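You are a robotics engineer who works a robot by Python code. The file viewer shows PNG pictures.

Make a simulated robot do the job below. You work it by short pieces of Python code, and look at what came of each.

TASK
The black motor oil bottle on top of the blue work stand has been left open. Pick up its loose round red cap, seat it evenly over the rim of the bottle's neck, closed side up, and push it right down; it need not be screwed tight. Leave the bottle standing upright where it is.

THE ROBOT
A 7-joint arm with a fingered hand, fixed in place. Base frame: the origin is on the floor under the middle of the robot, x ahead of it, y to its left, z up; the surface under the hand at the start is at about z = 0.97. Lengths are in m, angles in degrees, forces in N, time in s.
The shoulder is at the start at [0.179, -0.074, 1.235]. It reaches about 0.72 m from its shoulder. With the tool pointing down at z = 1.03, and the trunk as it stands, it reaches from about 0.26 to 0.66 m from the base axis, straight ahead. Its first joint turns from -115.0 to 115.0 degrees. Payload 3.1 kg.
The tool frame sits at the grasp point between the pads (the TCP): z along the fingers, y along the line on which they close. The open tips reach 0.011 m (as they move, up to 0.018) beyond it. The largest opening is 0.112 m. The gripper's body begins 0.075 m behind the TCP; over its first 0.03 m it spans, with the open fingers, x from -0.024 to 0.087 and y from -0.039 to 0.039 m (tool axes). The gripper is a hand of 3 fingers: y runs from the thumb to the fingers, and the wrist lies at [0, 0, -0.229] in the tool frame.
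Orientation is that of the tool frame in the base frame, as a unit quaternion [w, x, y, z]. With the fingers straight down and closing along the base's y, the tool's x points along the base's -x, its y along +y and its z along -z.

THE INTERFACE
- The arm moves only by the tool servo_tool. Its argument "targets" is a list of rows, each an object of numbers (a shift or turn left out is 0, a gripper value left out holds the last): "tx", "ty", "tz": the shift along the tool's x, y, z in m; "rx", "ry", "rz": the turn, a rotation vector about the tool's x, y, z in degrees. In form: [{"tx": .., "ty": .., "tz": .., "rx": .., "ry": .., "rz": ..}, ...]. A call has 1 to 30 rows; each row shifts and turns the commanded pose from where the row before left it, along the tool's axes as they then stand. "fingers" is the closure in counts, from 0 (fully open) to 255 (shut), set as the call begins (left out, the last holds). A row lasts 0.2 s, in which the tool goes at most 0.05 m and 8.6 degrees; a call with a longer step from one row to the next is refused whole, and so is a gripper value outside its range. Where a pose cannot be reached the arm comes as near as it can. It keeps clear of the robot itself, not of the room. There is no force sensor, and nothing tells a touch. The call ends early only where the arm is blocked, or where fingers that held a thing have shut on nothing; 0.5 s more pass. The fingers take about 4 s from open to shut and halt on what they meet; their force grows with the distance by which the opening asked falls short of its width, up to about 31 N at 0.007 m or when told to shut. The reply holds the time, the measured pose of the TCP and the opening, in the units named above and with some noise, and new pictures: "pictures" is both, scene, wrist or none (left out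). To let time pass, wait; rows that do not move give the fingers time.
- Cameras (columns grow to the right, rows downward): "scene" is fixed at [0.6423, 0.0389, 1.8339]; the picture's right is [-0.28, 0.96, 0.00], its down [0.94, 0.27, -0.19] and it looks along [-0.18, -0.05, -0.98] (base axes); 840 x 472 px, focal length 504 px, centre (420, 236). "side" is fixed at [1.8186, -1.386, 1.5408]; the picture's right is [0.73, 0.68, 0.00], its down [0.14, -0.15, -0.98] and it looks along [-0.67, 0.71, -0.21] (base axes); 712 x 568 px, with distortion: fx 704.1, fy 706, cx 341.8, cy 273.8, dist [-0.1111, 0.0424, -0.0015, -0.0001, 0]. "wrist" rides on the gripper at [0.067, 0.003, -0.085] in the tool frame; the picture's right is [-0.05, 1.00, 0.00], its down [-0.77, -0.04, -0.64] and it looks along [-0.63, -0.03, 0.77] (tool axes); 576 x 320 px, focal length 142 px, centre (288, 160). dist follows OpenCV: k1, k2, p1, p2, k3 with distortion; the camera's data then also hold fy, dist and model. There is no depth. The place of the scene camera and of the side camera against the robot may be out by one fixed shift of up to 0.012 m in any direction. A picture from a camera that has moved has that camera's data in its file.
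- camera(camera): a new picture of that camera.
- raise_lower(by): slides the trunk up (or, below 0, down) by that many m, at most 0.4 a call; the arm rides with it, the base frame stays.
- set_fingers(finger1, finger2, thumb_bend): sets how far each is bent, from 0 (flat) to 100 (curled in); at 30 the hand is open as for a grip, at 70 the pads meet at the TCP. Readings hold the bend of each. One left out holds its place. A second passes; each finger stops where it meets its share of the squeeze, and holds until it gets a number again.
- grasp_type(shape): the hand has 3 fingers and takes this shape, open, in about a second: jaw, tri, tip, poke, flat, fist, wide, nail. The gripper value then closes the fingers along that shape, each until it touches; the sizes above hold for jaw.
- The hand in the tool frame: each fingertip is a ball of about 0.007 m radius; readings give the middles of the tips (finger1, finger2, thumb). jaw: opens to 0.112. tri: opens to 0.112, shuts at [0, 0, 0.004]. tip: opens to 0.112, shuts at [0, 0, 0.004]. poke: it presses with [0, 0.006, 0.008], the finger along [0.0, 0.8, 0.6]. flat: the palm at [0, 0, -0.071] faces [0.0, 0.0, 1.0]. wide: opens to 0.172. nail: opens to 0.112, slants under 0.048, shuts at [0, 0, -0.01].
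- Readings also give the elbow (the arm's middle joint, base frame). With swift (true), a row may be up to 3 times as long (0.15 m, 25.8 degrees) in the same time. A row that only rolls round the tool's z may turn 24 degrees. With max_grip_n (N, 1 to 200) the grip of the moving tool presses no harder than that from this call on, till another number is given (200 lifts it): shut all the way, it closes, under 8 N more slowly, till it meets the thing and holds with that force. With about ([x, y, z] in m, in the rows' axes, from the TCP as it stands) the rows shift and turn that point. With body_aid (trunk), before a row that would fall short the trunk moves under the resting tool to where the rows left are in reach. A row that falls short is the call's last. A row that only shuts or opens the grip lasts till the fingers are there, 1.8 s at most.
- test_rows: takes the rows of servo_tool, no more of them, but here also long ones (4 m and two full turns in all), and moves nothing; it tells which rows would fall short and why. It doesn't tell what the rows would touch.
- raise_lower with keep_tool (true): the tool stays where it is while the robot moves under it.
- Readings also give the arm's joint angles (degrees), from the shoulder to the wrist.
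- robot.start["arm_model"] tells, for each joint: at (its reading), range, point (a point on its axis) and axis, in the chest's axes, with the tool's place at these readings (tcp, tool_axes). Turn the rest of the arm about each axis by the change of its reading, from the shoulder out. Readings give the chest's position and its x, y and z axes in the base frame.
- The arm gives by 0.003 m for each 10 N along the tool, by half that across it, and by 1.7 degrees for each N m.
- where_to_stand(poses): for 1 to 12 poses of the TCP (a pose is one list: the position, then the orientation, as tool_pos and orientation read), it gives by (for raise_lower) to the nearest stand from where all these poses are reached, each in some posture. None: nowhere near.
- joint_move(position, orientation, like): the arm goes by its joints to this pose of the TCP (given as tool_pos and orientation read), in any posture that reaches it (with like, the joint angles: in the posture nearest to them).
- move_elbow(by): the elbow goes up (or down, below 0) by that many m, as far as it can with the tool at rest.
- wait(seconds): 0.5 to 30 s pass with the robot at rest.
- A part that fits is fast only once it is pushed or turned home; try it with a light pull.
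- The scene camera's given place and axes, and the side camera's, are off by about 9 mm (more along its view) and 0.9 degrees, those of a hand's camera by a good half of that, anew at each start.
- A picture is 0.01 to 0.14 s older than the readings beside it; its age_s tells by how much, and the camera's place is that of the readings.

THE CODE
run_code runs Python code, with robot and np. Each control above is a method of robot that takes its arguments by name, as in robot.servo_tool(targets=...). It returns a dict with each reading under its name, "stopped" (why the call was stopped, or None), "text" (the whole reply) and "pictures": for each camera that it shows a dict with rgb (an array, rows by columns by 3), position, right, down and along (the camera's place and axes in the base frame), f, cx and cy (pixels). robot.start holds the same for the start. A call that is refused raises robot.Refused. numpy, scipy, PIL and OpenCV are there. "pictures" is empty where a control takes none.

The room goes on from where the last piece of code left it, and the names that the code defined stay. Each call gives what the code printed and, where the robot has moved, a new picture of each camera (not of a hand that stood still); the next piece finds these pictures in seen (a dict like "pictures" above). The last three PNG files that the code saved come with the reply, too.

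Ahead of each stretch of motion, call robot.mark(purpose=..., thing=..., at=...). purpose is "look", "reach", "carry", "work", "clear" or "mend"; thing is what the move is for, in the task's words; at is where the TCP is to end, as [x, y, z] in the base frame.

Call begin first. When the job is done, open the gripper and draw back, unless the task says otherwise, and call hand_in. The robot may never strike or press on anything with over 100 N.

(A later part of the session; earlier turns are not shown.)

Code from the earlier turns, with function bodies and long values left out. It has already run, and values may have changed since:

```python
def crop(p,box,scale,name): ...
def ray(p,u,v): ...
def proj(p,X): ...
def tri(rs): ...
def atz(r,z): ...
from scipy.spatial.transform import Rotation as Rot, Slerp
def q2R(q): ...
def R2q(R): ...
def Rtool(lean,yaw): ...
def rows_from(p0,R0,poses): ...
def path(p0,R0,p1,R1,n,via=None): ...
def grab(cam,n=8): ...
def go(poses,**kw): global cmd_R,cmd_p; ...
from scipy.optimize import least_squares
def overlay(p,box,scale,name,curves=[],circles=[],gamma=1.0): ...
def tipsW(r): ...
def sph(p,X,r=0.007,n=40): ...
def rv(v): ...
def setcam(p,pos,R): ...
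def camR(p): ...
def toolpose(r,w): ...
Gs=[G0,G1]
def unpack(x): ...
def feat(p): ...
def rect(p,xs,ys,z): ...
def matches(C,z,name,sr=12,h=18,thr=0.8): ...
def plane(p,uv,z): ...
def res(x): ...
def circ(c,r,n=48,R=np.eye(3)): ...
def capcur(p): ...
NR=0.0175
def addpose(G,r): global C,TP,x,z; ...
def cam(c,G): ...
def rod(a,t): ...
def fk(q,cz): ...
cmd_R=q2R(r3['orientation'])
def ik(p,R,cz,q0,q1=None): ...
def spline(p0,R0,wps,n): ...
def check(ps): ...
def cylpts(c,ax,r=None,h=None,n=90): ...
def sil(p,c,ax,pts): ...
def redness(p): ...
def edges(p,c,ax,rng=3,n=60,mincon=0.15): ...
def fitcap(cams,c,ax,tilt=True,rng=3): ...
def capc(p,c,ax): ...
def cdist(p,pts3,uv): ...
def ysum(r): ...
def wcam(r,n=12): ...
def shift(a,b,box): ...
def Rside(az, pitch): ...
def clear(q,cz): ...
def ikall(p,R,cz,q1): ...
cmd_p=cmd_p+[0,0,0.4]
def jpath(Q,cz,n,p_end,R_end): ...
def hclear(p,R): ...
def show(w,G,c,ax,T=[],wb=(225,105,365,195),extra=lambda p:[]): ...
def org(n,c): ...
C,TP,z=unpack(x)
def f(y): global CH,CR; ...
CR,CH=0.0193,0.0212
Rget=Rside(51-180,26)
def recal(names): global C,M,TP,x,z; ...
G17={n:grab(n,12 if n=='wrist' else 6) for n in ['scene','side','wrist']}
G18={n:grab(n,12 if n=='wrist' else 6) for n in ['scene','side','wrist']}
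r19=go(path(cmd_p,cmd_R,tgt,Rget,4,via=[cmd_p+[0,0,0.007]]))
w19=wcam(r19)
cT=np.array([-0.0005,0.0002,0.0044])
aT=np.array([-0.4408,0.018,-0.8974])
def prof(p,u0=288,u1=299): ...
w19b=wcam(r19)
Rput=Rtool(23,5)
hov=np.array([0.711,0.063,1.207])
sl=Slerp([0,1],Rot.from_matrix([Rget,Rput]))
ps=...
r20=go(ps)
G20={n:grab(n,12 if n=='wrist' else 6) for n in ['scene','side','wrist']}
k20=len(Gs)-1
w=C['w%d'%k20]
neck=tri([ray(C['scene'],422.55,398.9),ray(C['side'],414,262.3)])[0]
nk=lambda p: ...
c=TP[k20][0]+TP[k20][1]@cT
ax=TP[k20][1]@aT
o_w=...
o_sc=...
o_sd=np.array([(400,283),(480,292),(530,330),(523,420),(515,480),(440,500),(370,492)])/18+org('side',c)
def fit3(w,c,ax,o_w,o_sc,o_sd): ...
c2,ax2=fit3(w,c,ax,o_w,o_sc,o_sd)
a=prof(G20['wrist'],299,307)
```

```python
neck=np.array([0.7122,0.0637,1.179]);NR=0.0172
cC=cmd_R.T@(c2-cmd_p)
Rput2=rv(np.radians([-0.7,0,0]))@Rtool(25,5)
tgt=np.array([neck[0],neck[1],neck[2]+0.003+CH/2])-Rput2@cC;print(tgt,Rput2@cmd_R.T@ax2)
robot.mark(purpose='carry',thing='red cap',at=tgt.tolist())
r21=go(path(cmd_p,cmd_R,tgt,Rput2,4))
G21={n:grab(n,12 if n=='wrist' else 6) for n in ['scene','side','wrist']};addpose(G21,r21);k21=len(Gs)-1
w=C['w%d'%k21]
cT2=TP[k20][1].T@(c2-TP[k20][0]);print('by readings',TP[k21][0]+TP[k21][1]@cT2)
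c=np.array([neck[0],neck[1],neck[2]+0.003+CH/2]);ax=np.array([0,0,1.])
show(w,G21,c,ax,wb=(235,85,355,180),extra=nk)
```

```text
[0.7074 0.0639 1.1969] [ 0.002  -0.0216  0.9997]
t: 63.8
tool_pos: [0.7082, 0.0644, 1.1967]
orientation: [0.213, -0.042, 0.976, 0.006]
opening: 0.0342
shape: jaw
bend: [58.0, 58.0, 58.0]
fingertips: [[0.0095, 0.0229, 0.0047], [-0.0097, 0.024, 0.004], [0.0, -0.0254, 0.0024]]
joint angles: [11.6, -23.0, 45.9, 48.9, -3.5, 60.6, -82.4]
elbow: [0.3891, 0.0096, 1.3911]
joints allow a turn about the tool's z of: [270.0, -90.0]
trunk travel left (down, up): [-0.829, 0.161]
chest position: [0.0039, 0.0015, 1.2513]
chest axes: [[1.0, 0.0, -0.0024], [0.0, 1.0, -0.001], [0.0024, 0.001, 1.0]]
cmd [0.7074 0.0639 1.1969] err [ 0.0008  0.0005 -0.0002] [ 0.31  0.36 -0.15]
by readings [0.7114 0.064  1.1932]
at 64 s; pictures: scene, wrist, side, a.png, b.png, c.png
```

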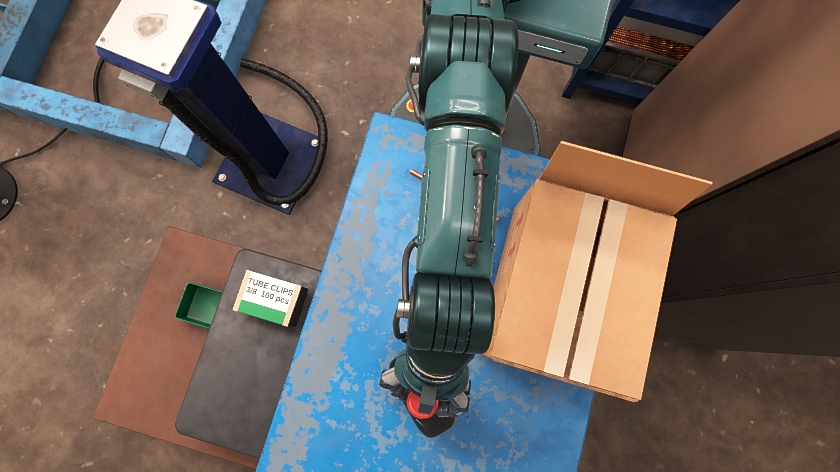

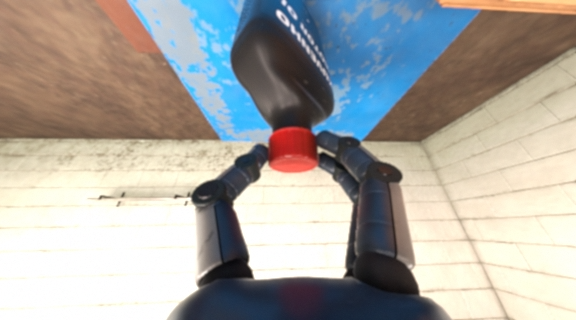

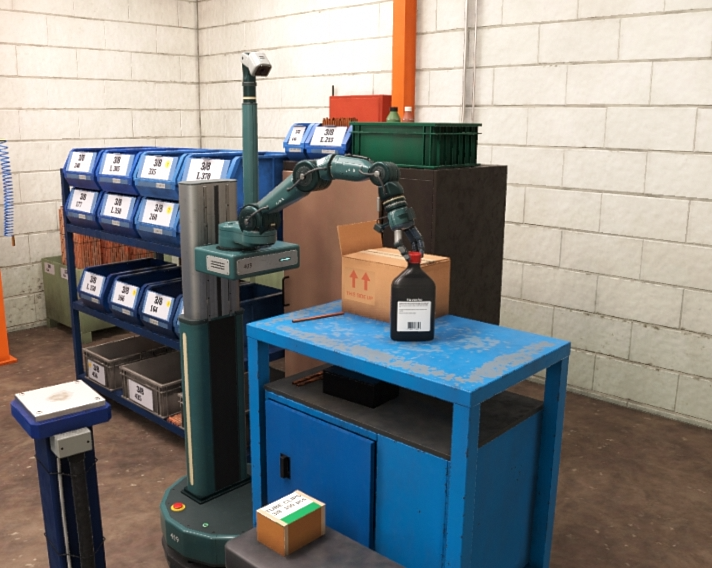

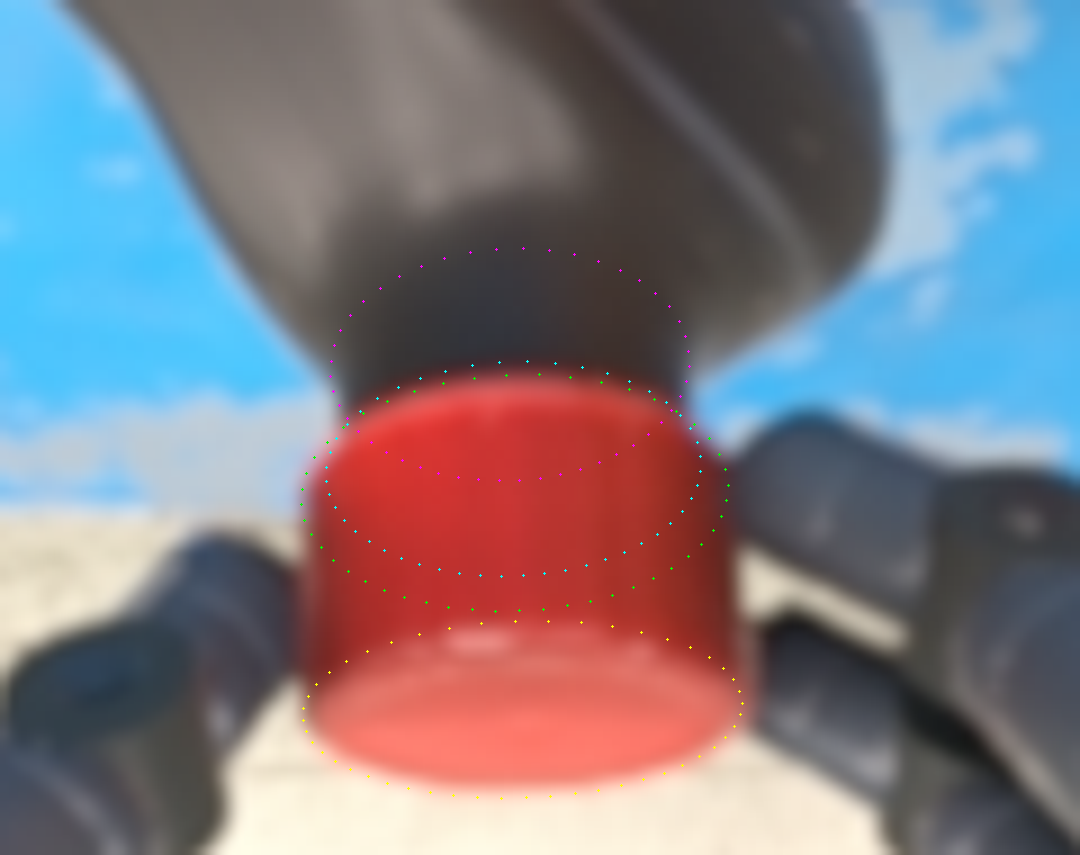

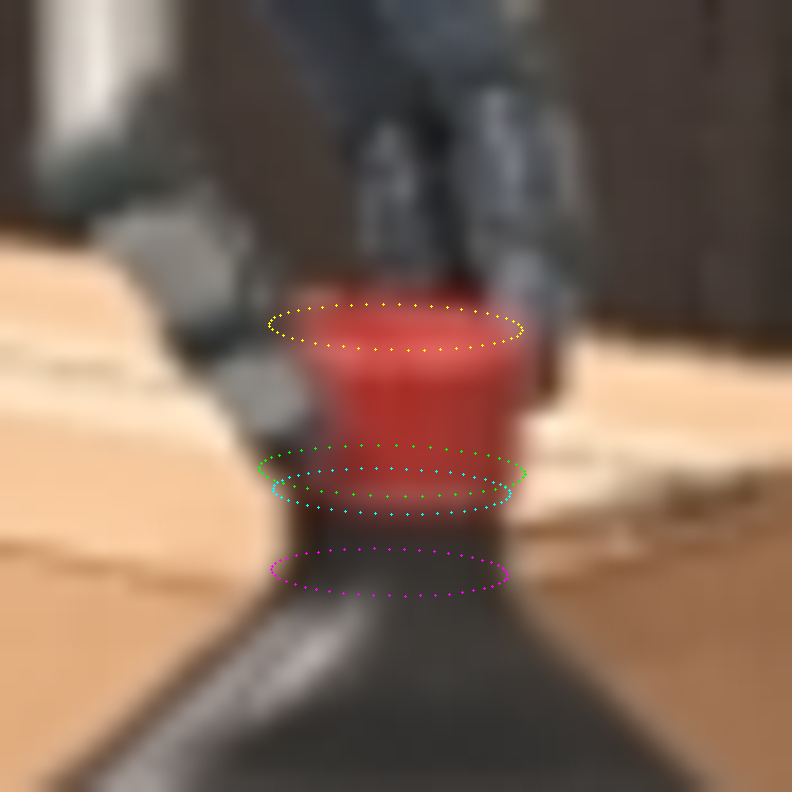

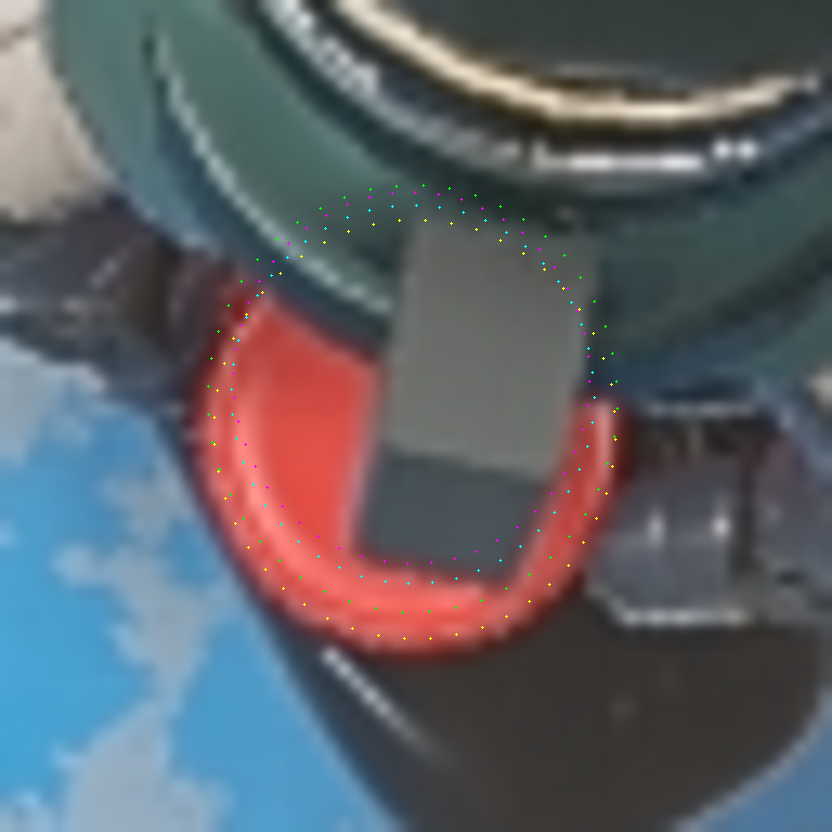

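```python
top21=cmd_p.copy();tgt=cmd_p+[0,0,-0.009]
robot.mark(purpose='carry',thing='red cap',at=tgt.tolist())
r22=go(path(cmd_p,cmd_R,tgt,Rput2,6))
w22=wcam(r22);G22={n:grab(n,6) for n in ['scene','side']}
print(shift(G21['wrist'],w22,(272,140,316,176)),shift(G21['wrist'],w22,(276,122,312,140)))
c=np.array([neck[0],neck[1],neck[2]+0.003-0.009+CH/2])
show(w22,G22,c,ax,wb=(235,85,355,180),extra=nk)
```

```text
t: 65.4
tool_pos: [0.709, 0.0639, 1.1889]
orientation: [0.216, -0.044, 0.975, 0.007]
opening: 0.0343
shape: jaw
bend: [58.0, 58.0, 58.0]
fingertips: [[0.0095, 0.0229, 0.0047], [-0.0097, 0.024, 0.004], [0.0, -0.0238, 0.003]]
joint angles: [12.5, -24.1, 46.0, 51.0, -3.7, 58.2, -82.1]
elbow: [0.3847, 0.0094, 1.3916]
joints allow a turn about the tool's z of: [270.0, -90.0]
trunk travel left (down, up): [-0.829, 0.161]
chest position: [0.0016, 0.0013, 1.2517]
chest axes: [[1.0, 0.0, -0.0015], [0.0, 1.0, -0.0011], [0.0015, 0.0011, 1.0]]
cmd [0.7074 0.0639 1.1879] err [0.0016 0.     0.001 ] [0.39 0.   0.1 ]
[1.04 2.92 0.99] [0.98 3.34 0.99]
at 65 s; pictures: scene, wrist, side, a.png, b.png, c.png
```

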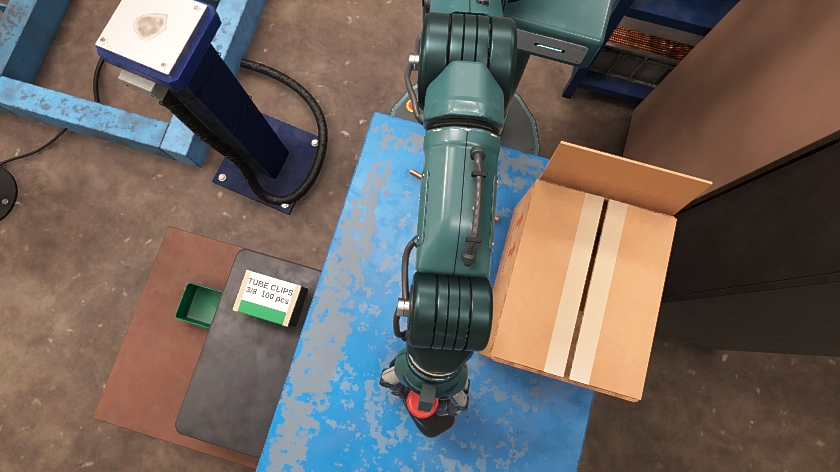

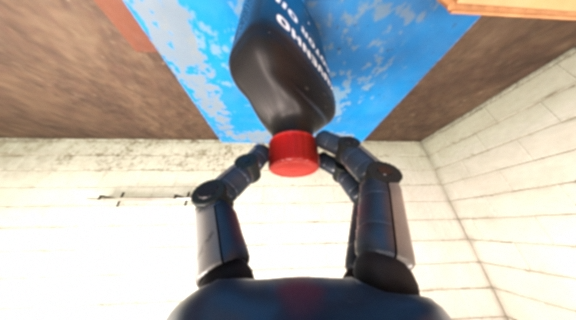

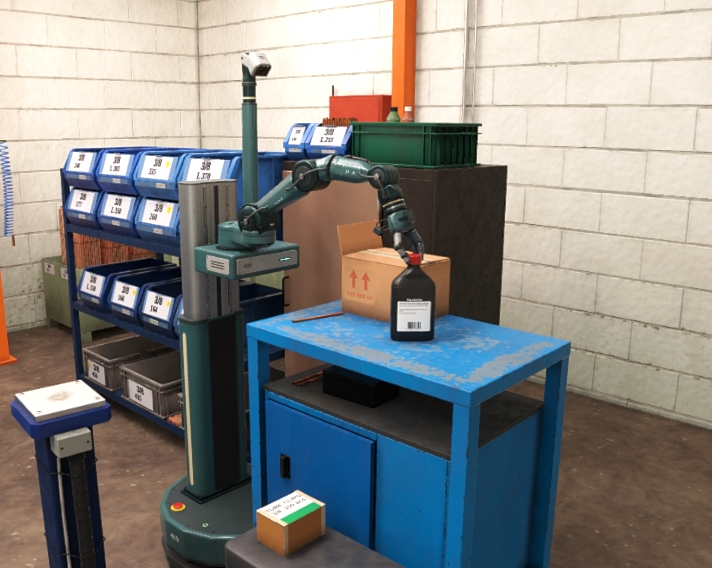

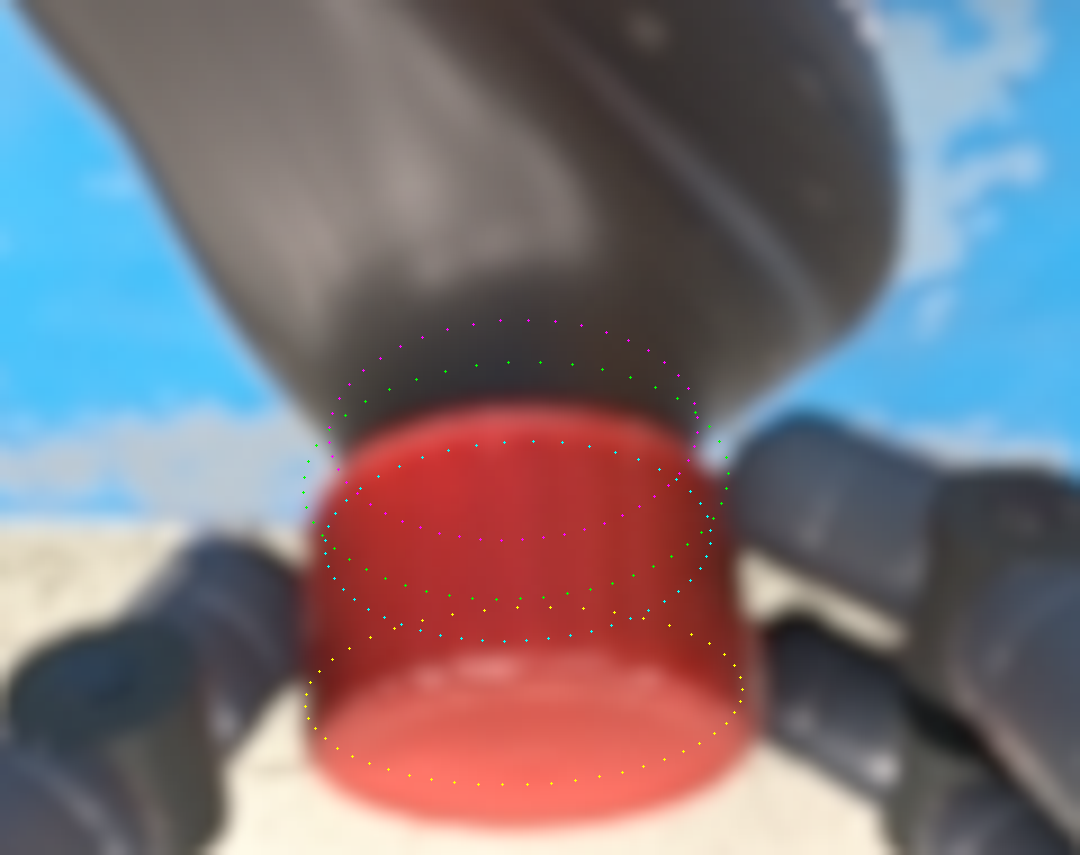

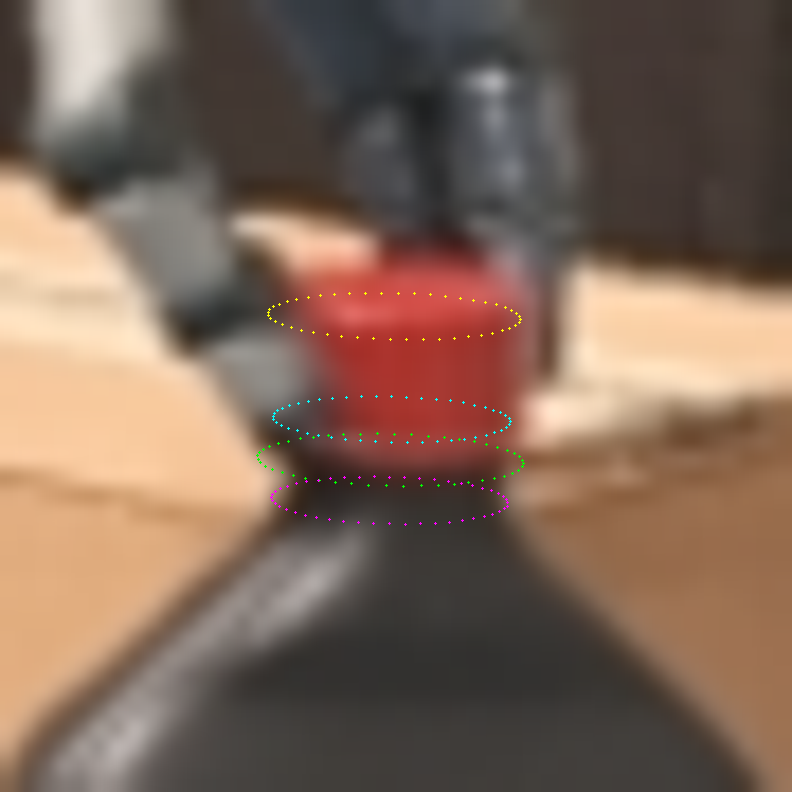

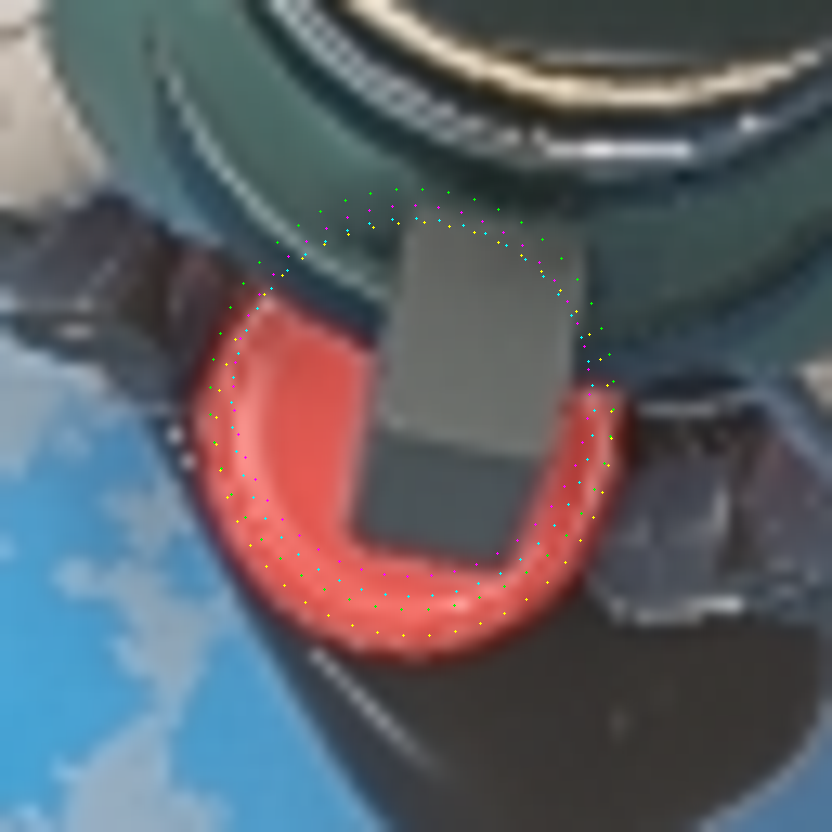

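```python
tgt=np.array([0.7085,0.0635,1.225])
robot.mark(purpose='clear',thing='red cap',at=tgt.tolist())
ps=[(cmd_p,cmd_R)]*2+path(cmd_p,cmd_R,tgt,Rput2,5)
assert check(ps)
r23=go(ps,fingers=145)
w23=wcam(r23);G23={n:grab(n,6) for n in ['scene','side']}
c=np.array([neck[0],neck[1],1.1775+CH/2])
show(w23,G23,c,ax,wb=(235,75,355,170),extra=nk)
```

```text
max step 0.0092 0.0
every row is in reach
fingertips at the last pose, as now bent (base frame): [[0.701, 0.085, 1.215], [0.718, 0.088, 1.224], [0.713, 0.039, 1.221]]
t: 68.2
tool_pos: [0.7097, 0.0638, 1.2224]
orientation: [0.215, -0.043, 0.976, 0.006]
opening: 0.0475
shape: jaw
bend: [53.0, 53.0, 53.0]
fingertips: [[0.0094, 0.0305, 0.0043], [-0.01, 0.03, 0.0038], [-0.0007, -0.0312, 0.0034]]
joint angles: [8.3, -18.7, 46.4, 41.3, -2.8, 67.5, -84.1]
elbow: [0.3881, 0.0157, 1.3869]
joints allow a turn about the tool's z of: [260.0, -90.0]
trunk travel left (down, up): [-0.829, 0.161]
chest position: [0.0034, 0.0023, 1.2517]
chest axes: [[1.0, 0.0, -0.0022], [0.0, 1.0, -0.0012], [0.0022, 0.0012, 1.0]]
cmd [0.7085 0.0635 1.225 ] err [ 0.0012  0.0003 -0.0026] [ 0.3   0.14 -0.04]
at 68 s; pictures: scene, wrist, side, a.png, b.png, c.png
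```

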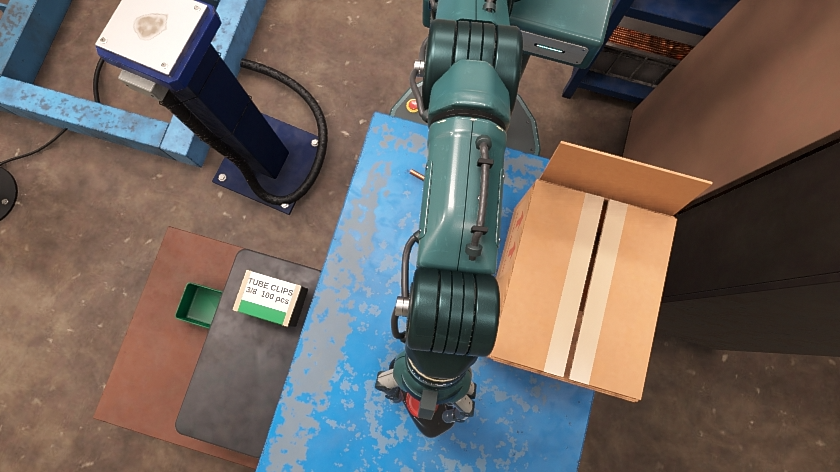

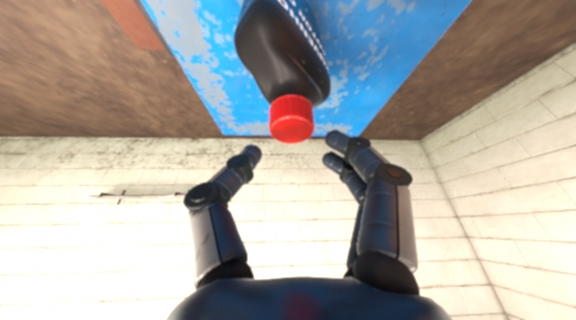

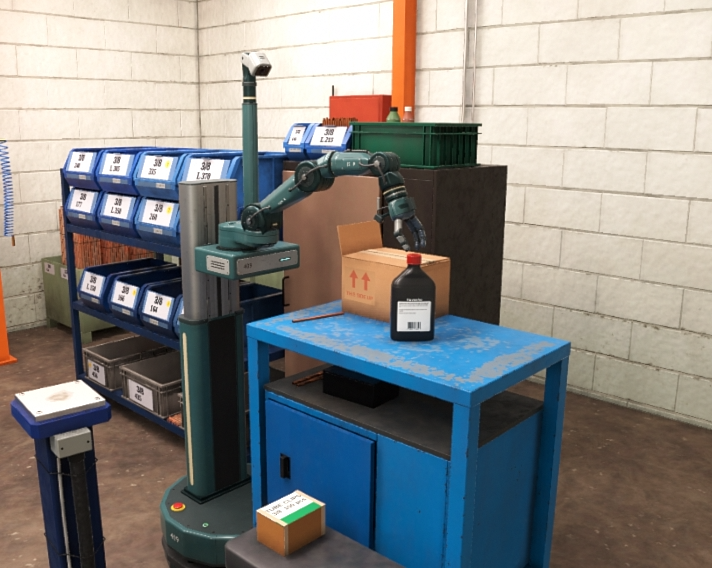

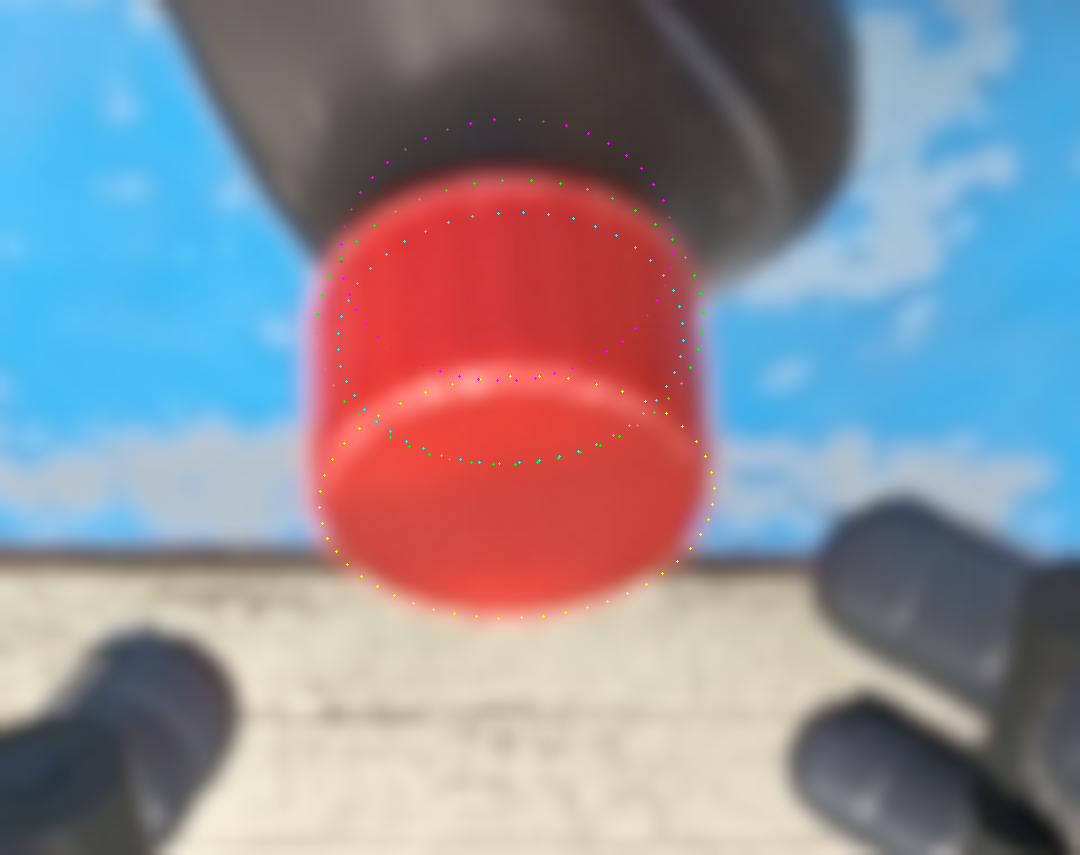

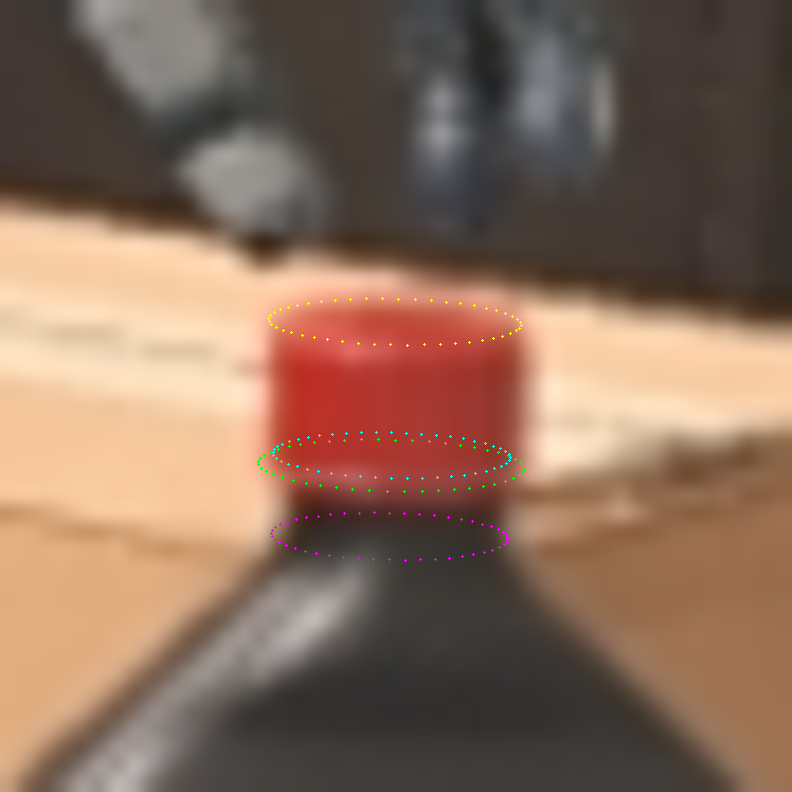

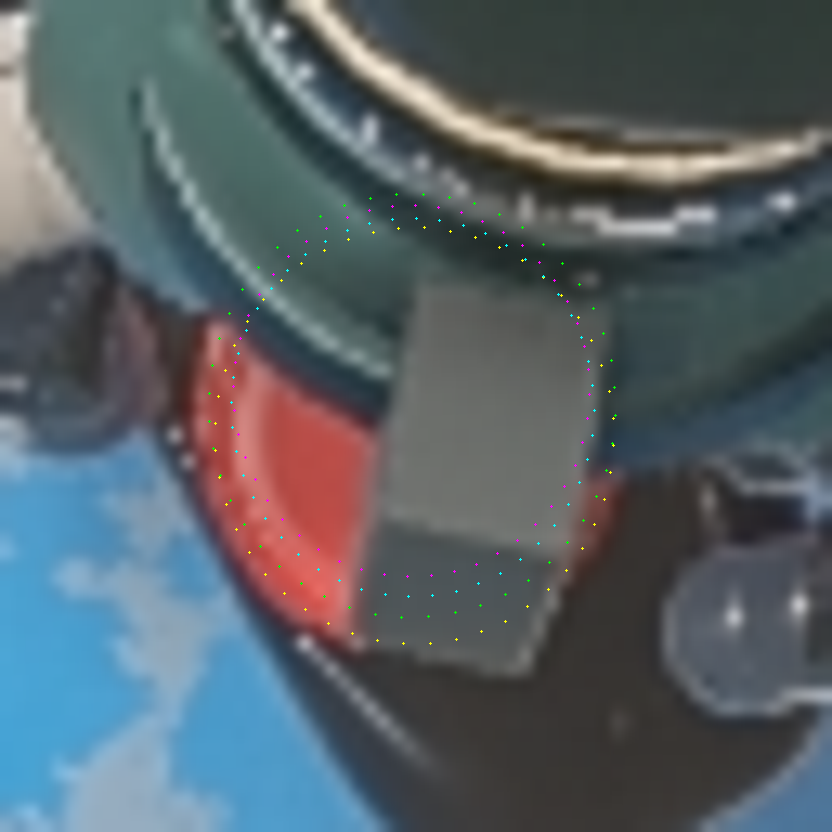

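```python
robot.mark(purpose='work',thing='red cap',at=[0.710,0.0635,1.19])
r24=robot.grasp_type(shape='poke');print(r24['text'])
w24=wcam(r24);G24={n:grab(n,6) for n in ['scene','side']};T=tipsW(r24);print(T)
show(w24,G24,c,ax,T,wb=(185,75,425,255),extra=nk)
```

```text
t: 69.8
tool_pos: [0.7097, 0.0636, 1.2223]
orientation: [0.215, -0.043, 0.976, 0.006]
opening: 0.0001
shape: poke
bend: [74.0, 74.0, 100.0]
fingertips: [[0.0097, 0.0112, -0.0163], [-0.0097, 0.0117, -0.0168], [0.0002, 0.0222, -0.013]]
joint angles: [8.3, -18.7, 46.4, 41.4, -2.8, 67.5, -84.1]
elbow: [0.3881, 0.0157, 1.3869]
trunk travel left (down, up): [-0.829, 0.161]
chest position: [0.0034, 0.0023, 1.2517]
chest axes: [[1.0, 0.0, -0.0022], [0.0, 1.0, -0.0012], [0.0022, 0.0012, 1.0]]
[[0.6931 0.0735 1.2329]
 [0.7104 0.0755 1.2415]
 [0.7022 0.0853 1.2339]]
at 70 s; pictures: scene, wrist, side, a.png, b.png, c.png
```

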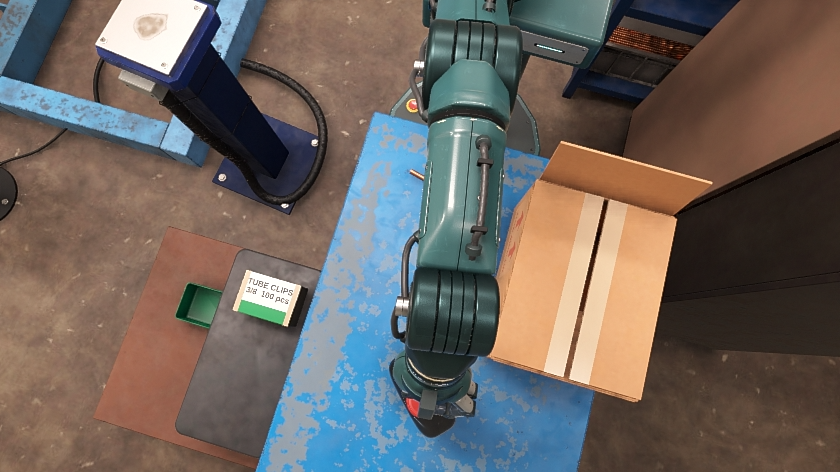

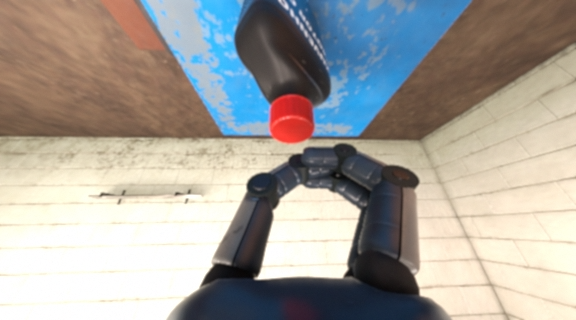

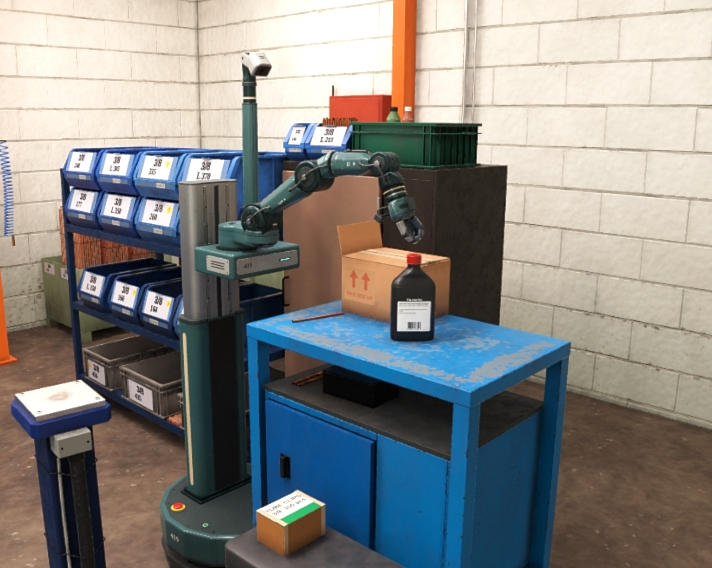

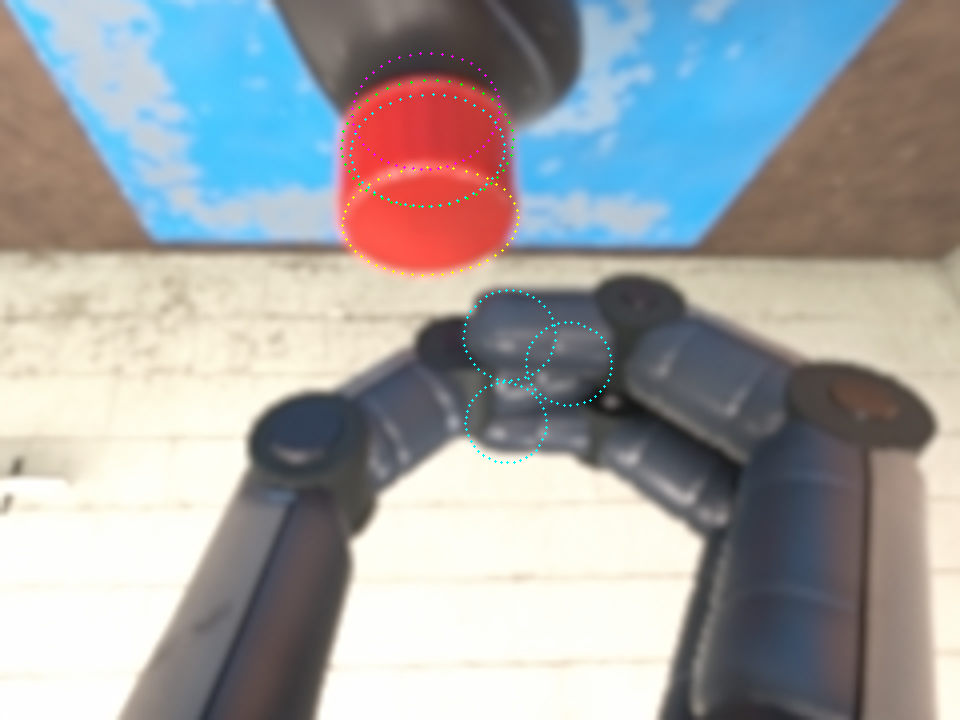

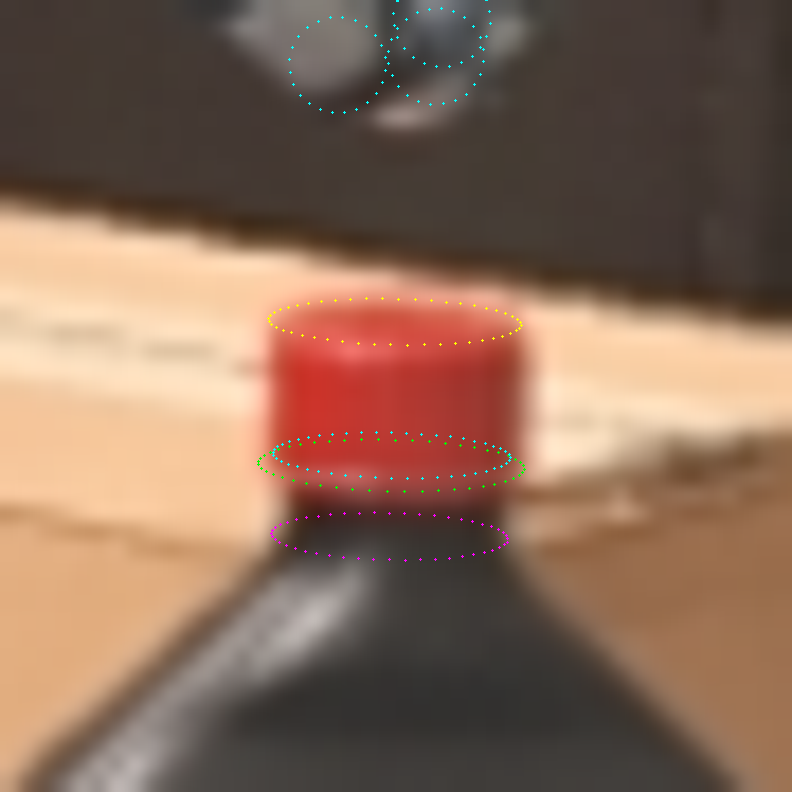

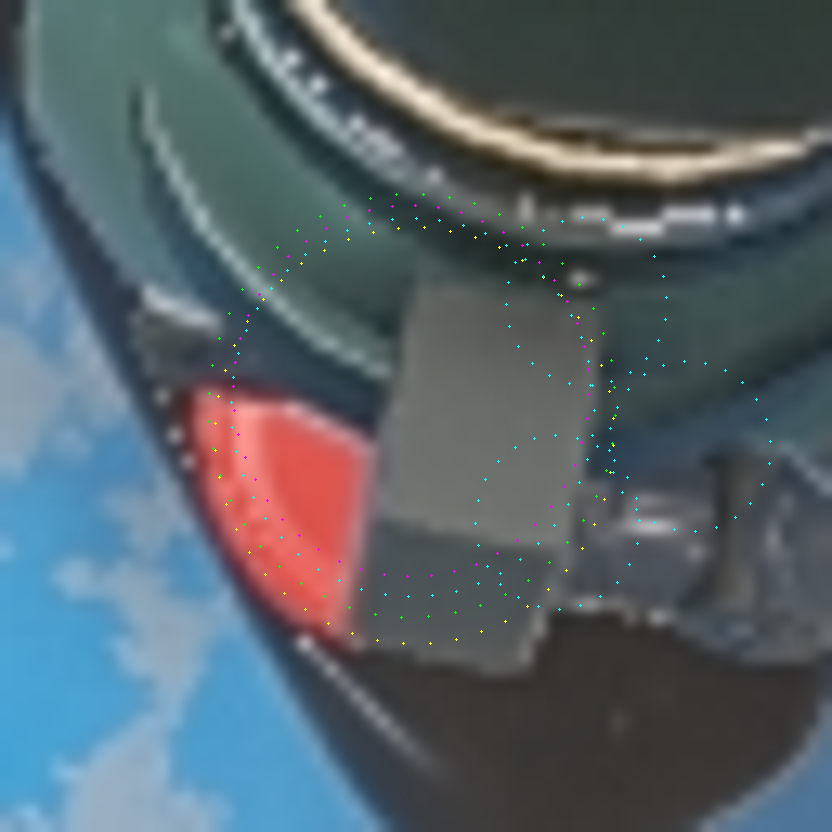

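```python
r25=robot.wait(seconds=0.7);print(r25['text'])
w25=wcam(r25);overlay(w25,(235,125,425,225),6,'a.png',[(sph(w25,X),'cyan') for X in tipsW(r25)],gamma=.6)
g=grab('side',6);overlay(g,(385,205,440,260),16,'b.png',[(sph(C['side'],X),'cyan') for X in tipsW(r25)],gamma=.6)
```

```text
t: 70.5
tool_pos: [0.7097, 0.0637, 1.2223]
orientation: [0.215, -0.043, 0.976, 0.006]
opening: 0.0001
shape: poke
bend: [74.0, 74.0, 100.0]
fingertips: [[0.0096, 0.0129, -0.0182], [-0.0097, 0.0114, -0.0196], [-0.0002, 0.0221, -0.0151]]
joint angles: [8.3, -18.7, 46.4, 41.4, -2.8, 67.4, -84.1]
elbow: [0.3881, 0.0157, 1.3869]
trunk travel left (down, up): [-0.829, 0.161]
chest position: [0.0034, 0.0023, 1.2517]
chest axes: [[1.0, 0.0, -0.0022], [0.0, 1.0, -0.0012], [0.0022, 0.0012, 1.0]]
at 70 s; pictures: scene, wrist, side, a.png, b.png
```

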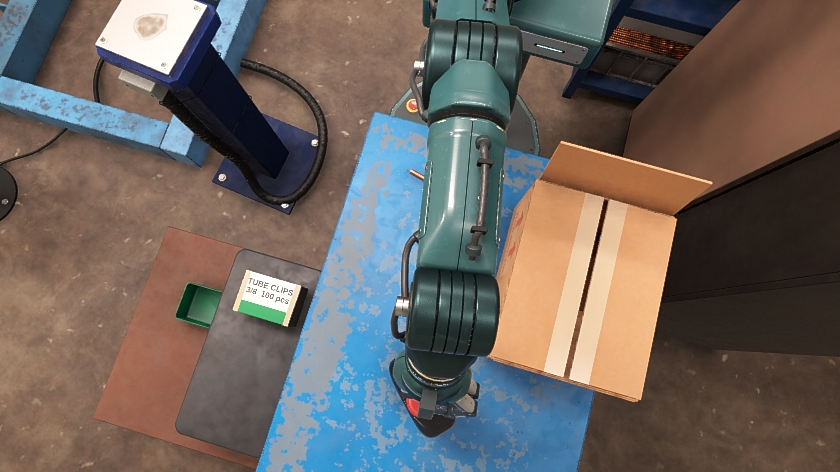

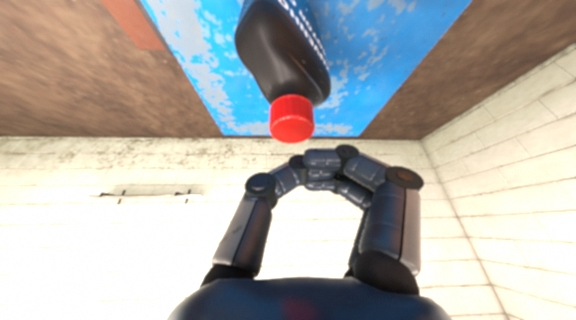

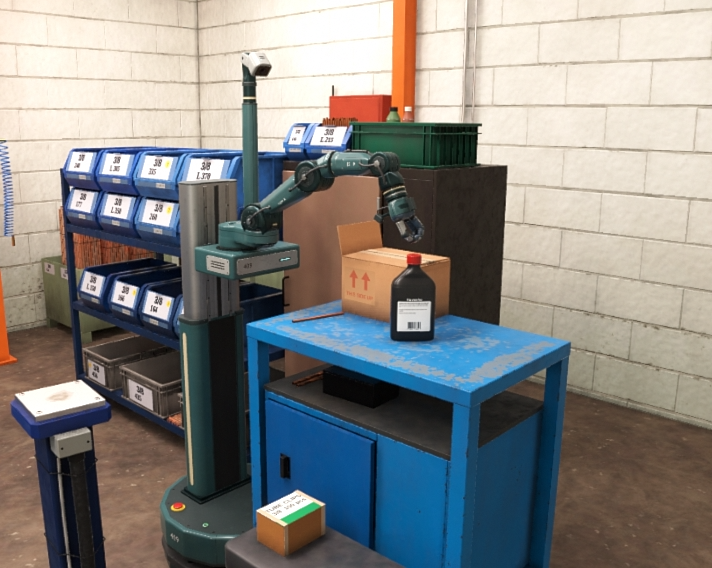

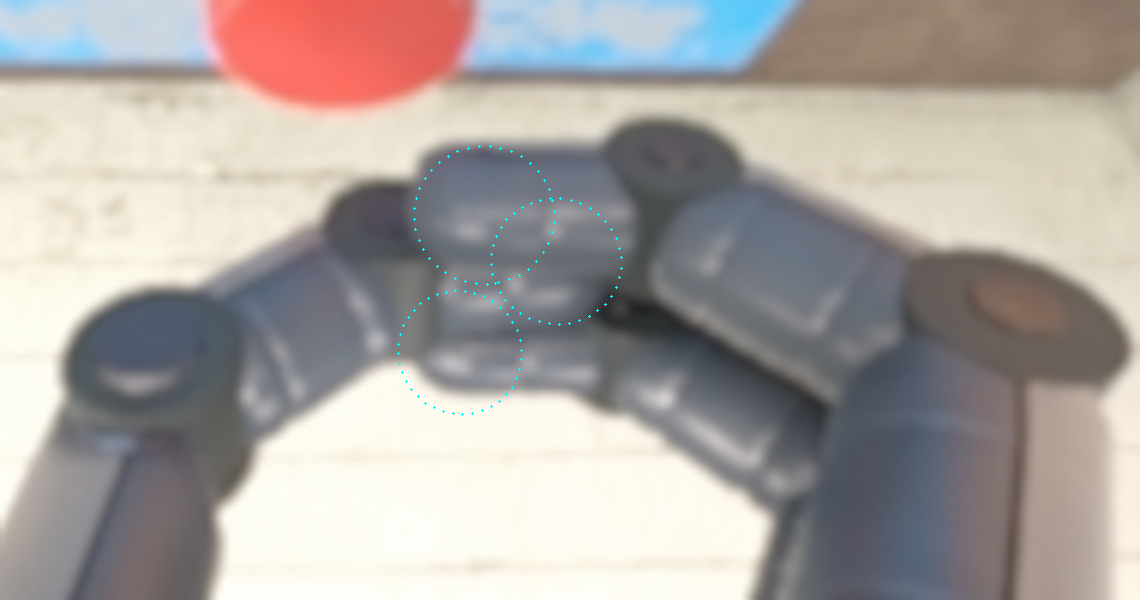

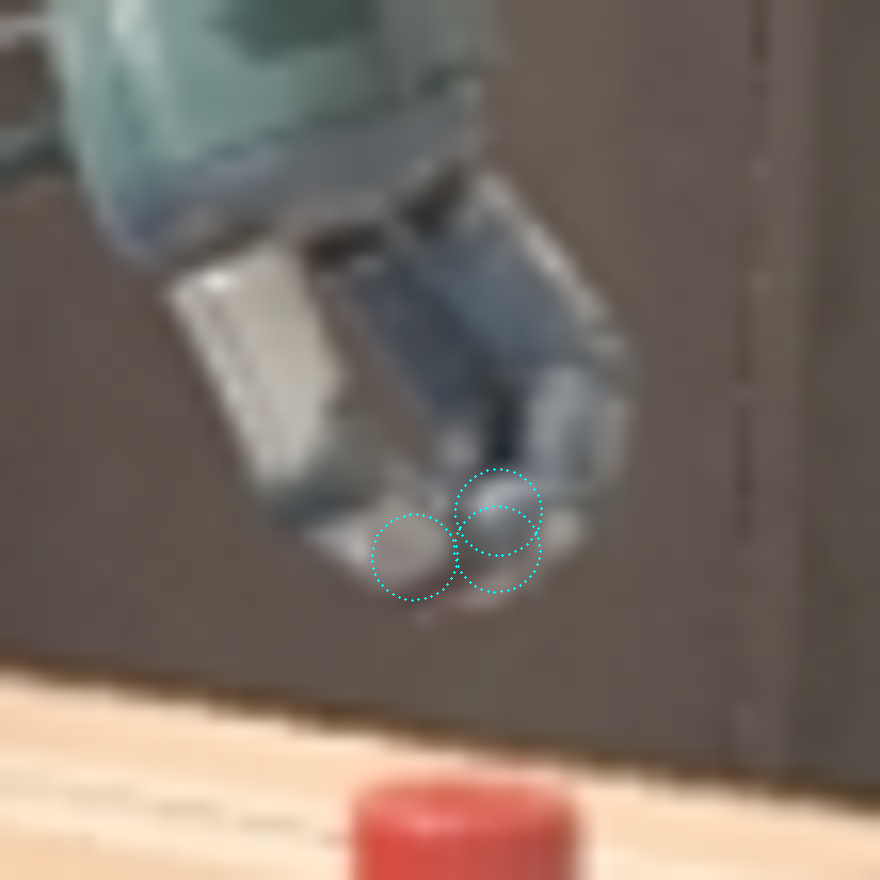

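```python
robot.mark(purpose='mend',thing='red cap',at=cmd_p.tolist())
r26=robot.set_fingers(finger1=46,finger2=46,thumb_bend=70);print(r26['text'])
w26=wcam(r26);G26={n:grab(n,6) for n in ['scene','side']};T=tipsW(r26);print(T)
show(w26,G26,c,ax,T,wb=(185,75,425,255),extra=nk)
```

```text
t: 71.5
tool_pos: [0.7097, 0.0636, 1.2223]
orientation: [0.215, -0.043, 0.976, 0.006]
opening: 0.0001
shape: fingers
bend: [74.0, 76.0, 100.0]
fingertips: [[0.0096, 0.0111, -0.0182], [-0.0099, 0.0122, -0.0219], [0.0004, 0.0198, -0.015]]
joint angles: [8.3, -18.7, 46.4, 41.4, -2.8, 67.5, -84.1]
elbow: [0.3881, 0.0157, 1.3869]
trunk travel left (down, up): [-0.829, 0.161]
chest position: [0.0034, 0.0023, 1.2517]
chest axes: [[1.0, 0.0, -0.0022], [0.0, 1.0, -0.0012], [0.0022, 0.0012, 1.0]]
[[0.6924 0.0733 1.2347]
 [0.7084 0.0759 1.2462]
 [0.7013 0.0828 1.2356]]
at 72 s; pictures: scene, wrist, side, a.png, b.png, c.png
```

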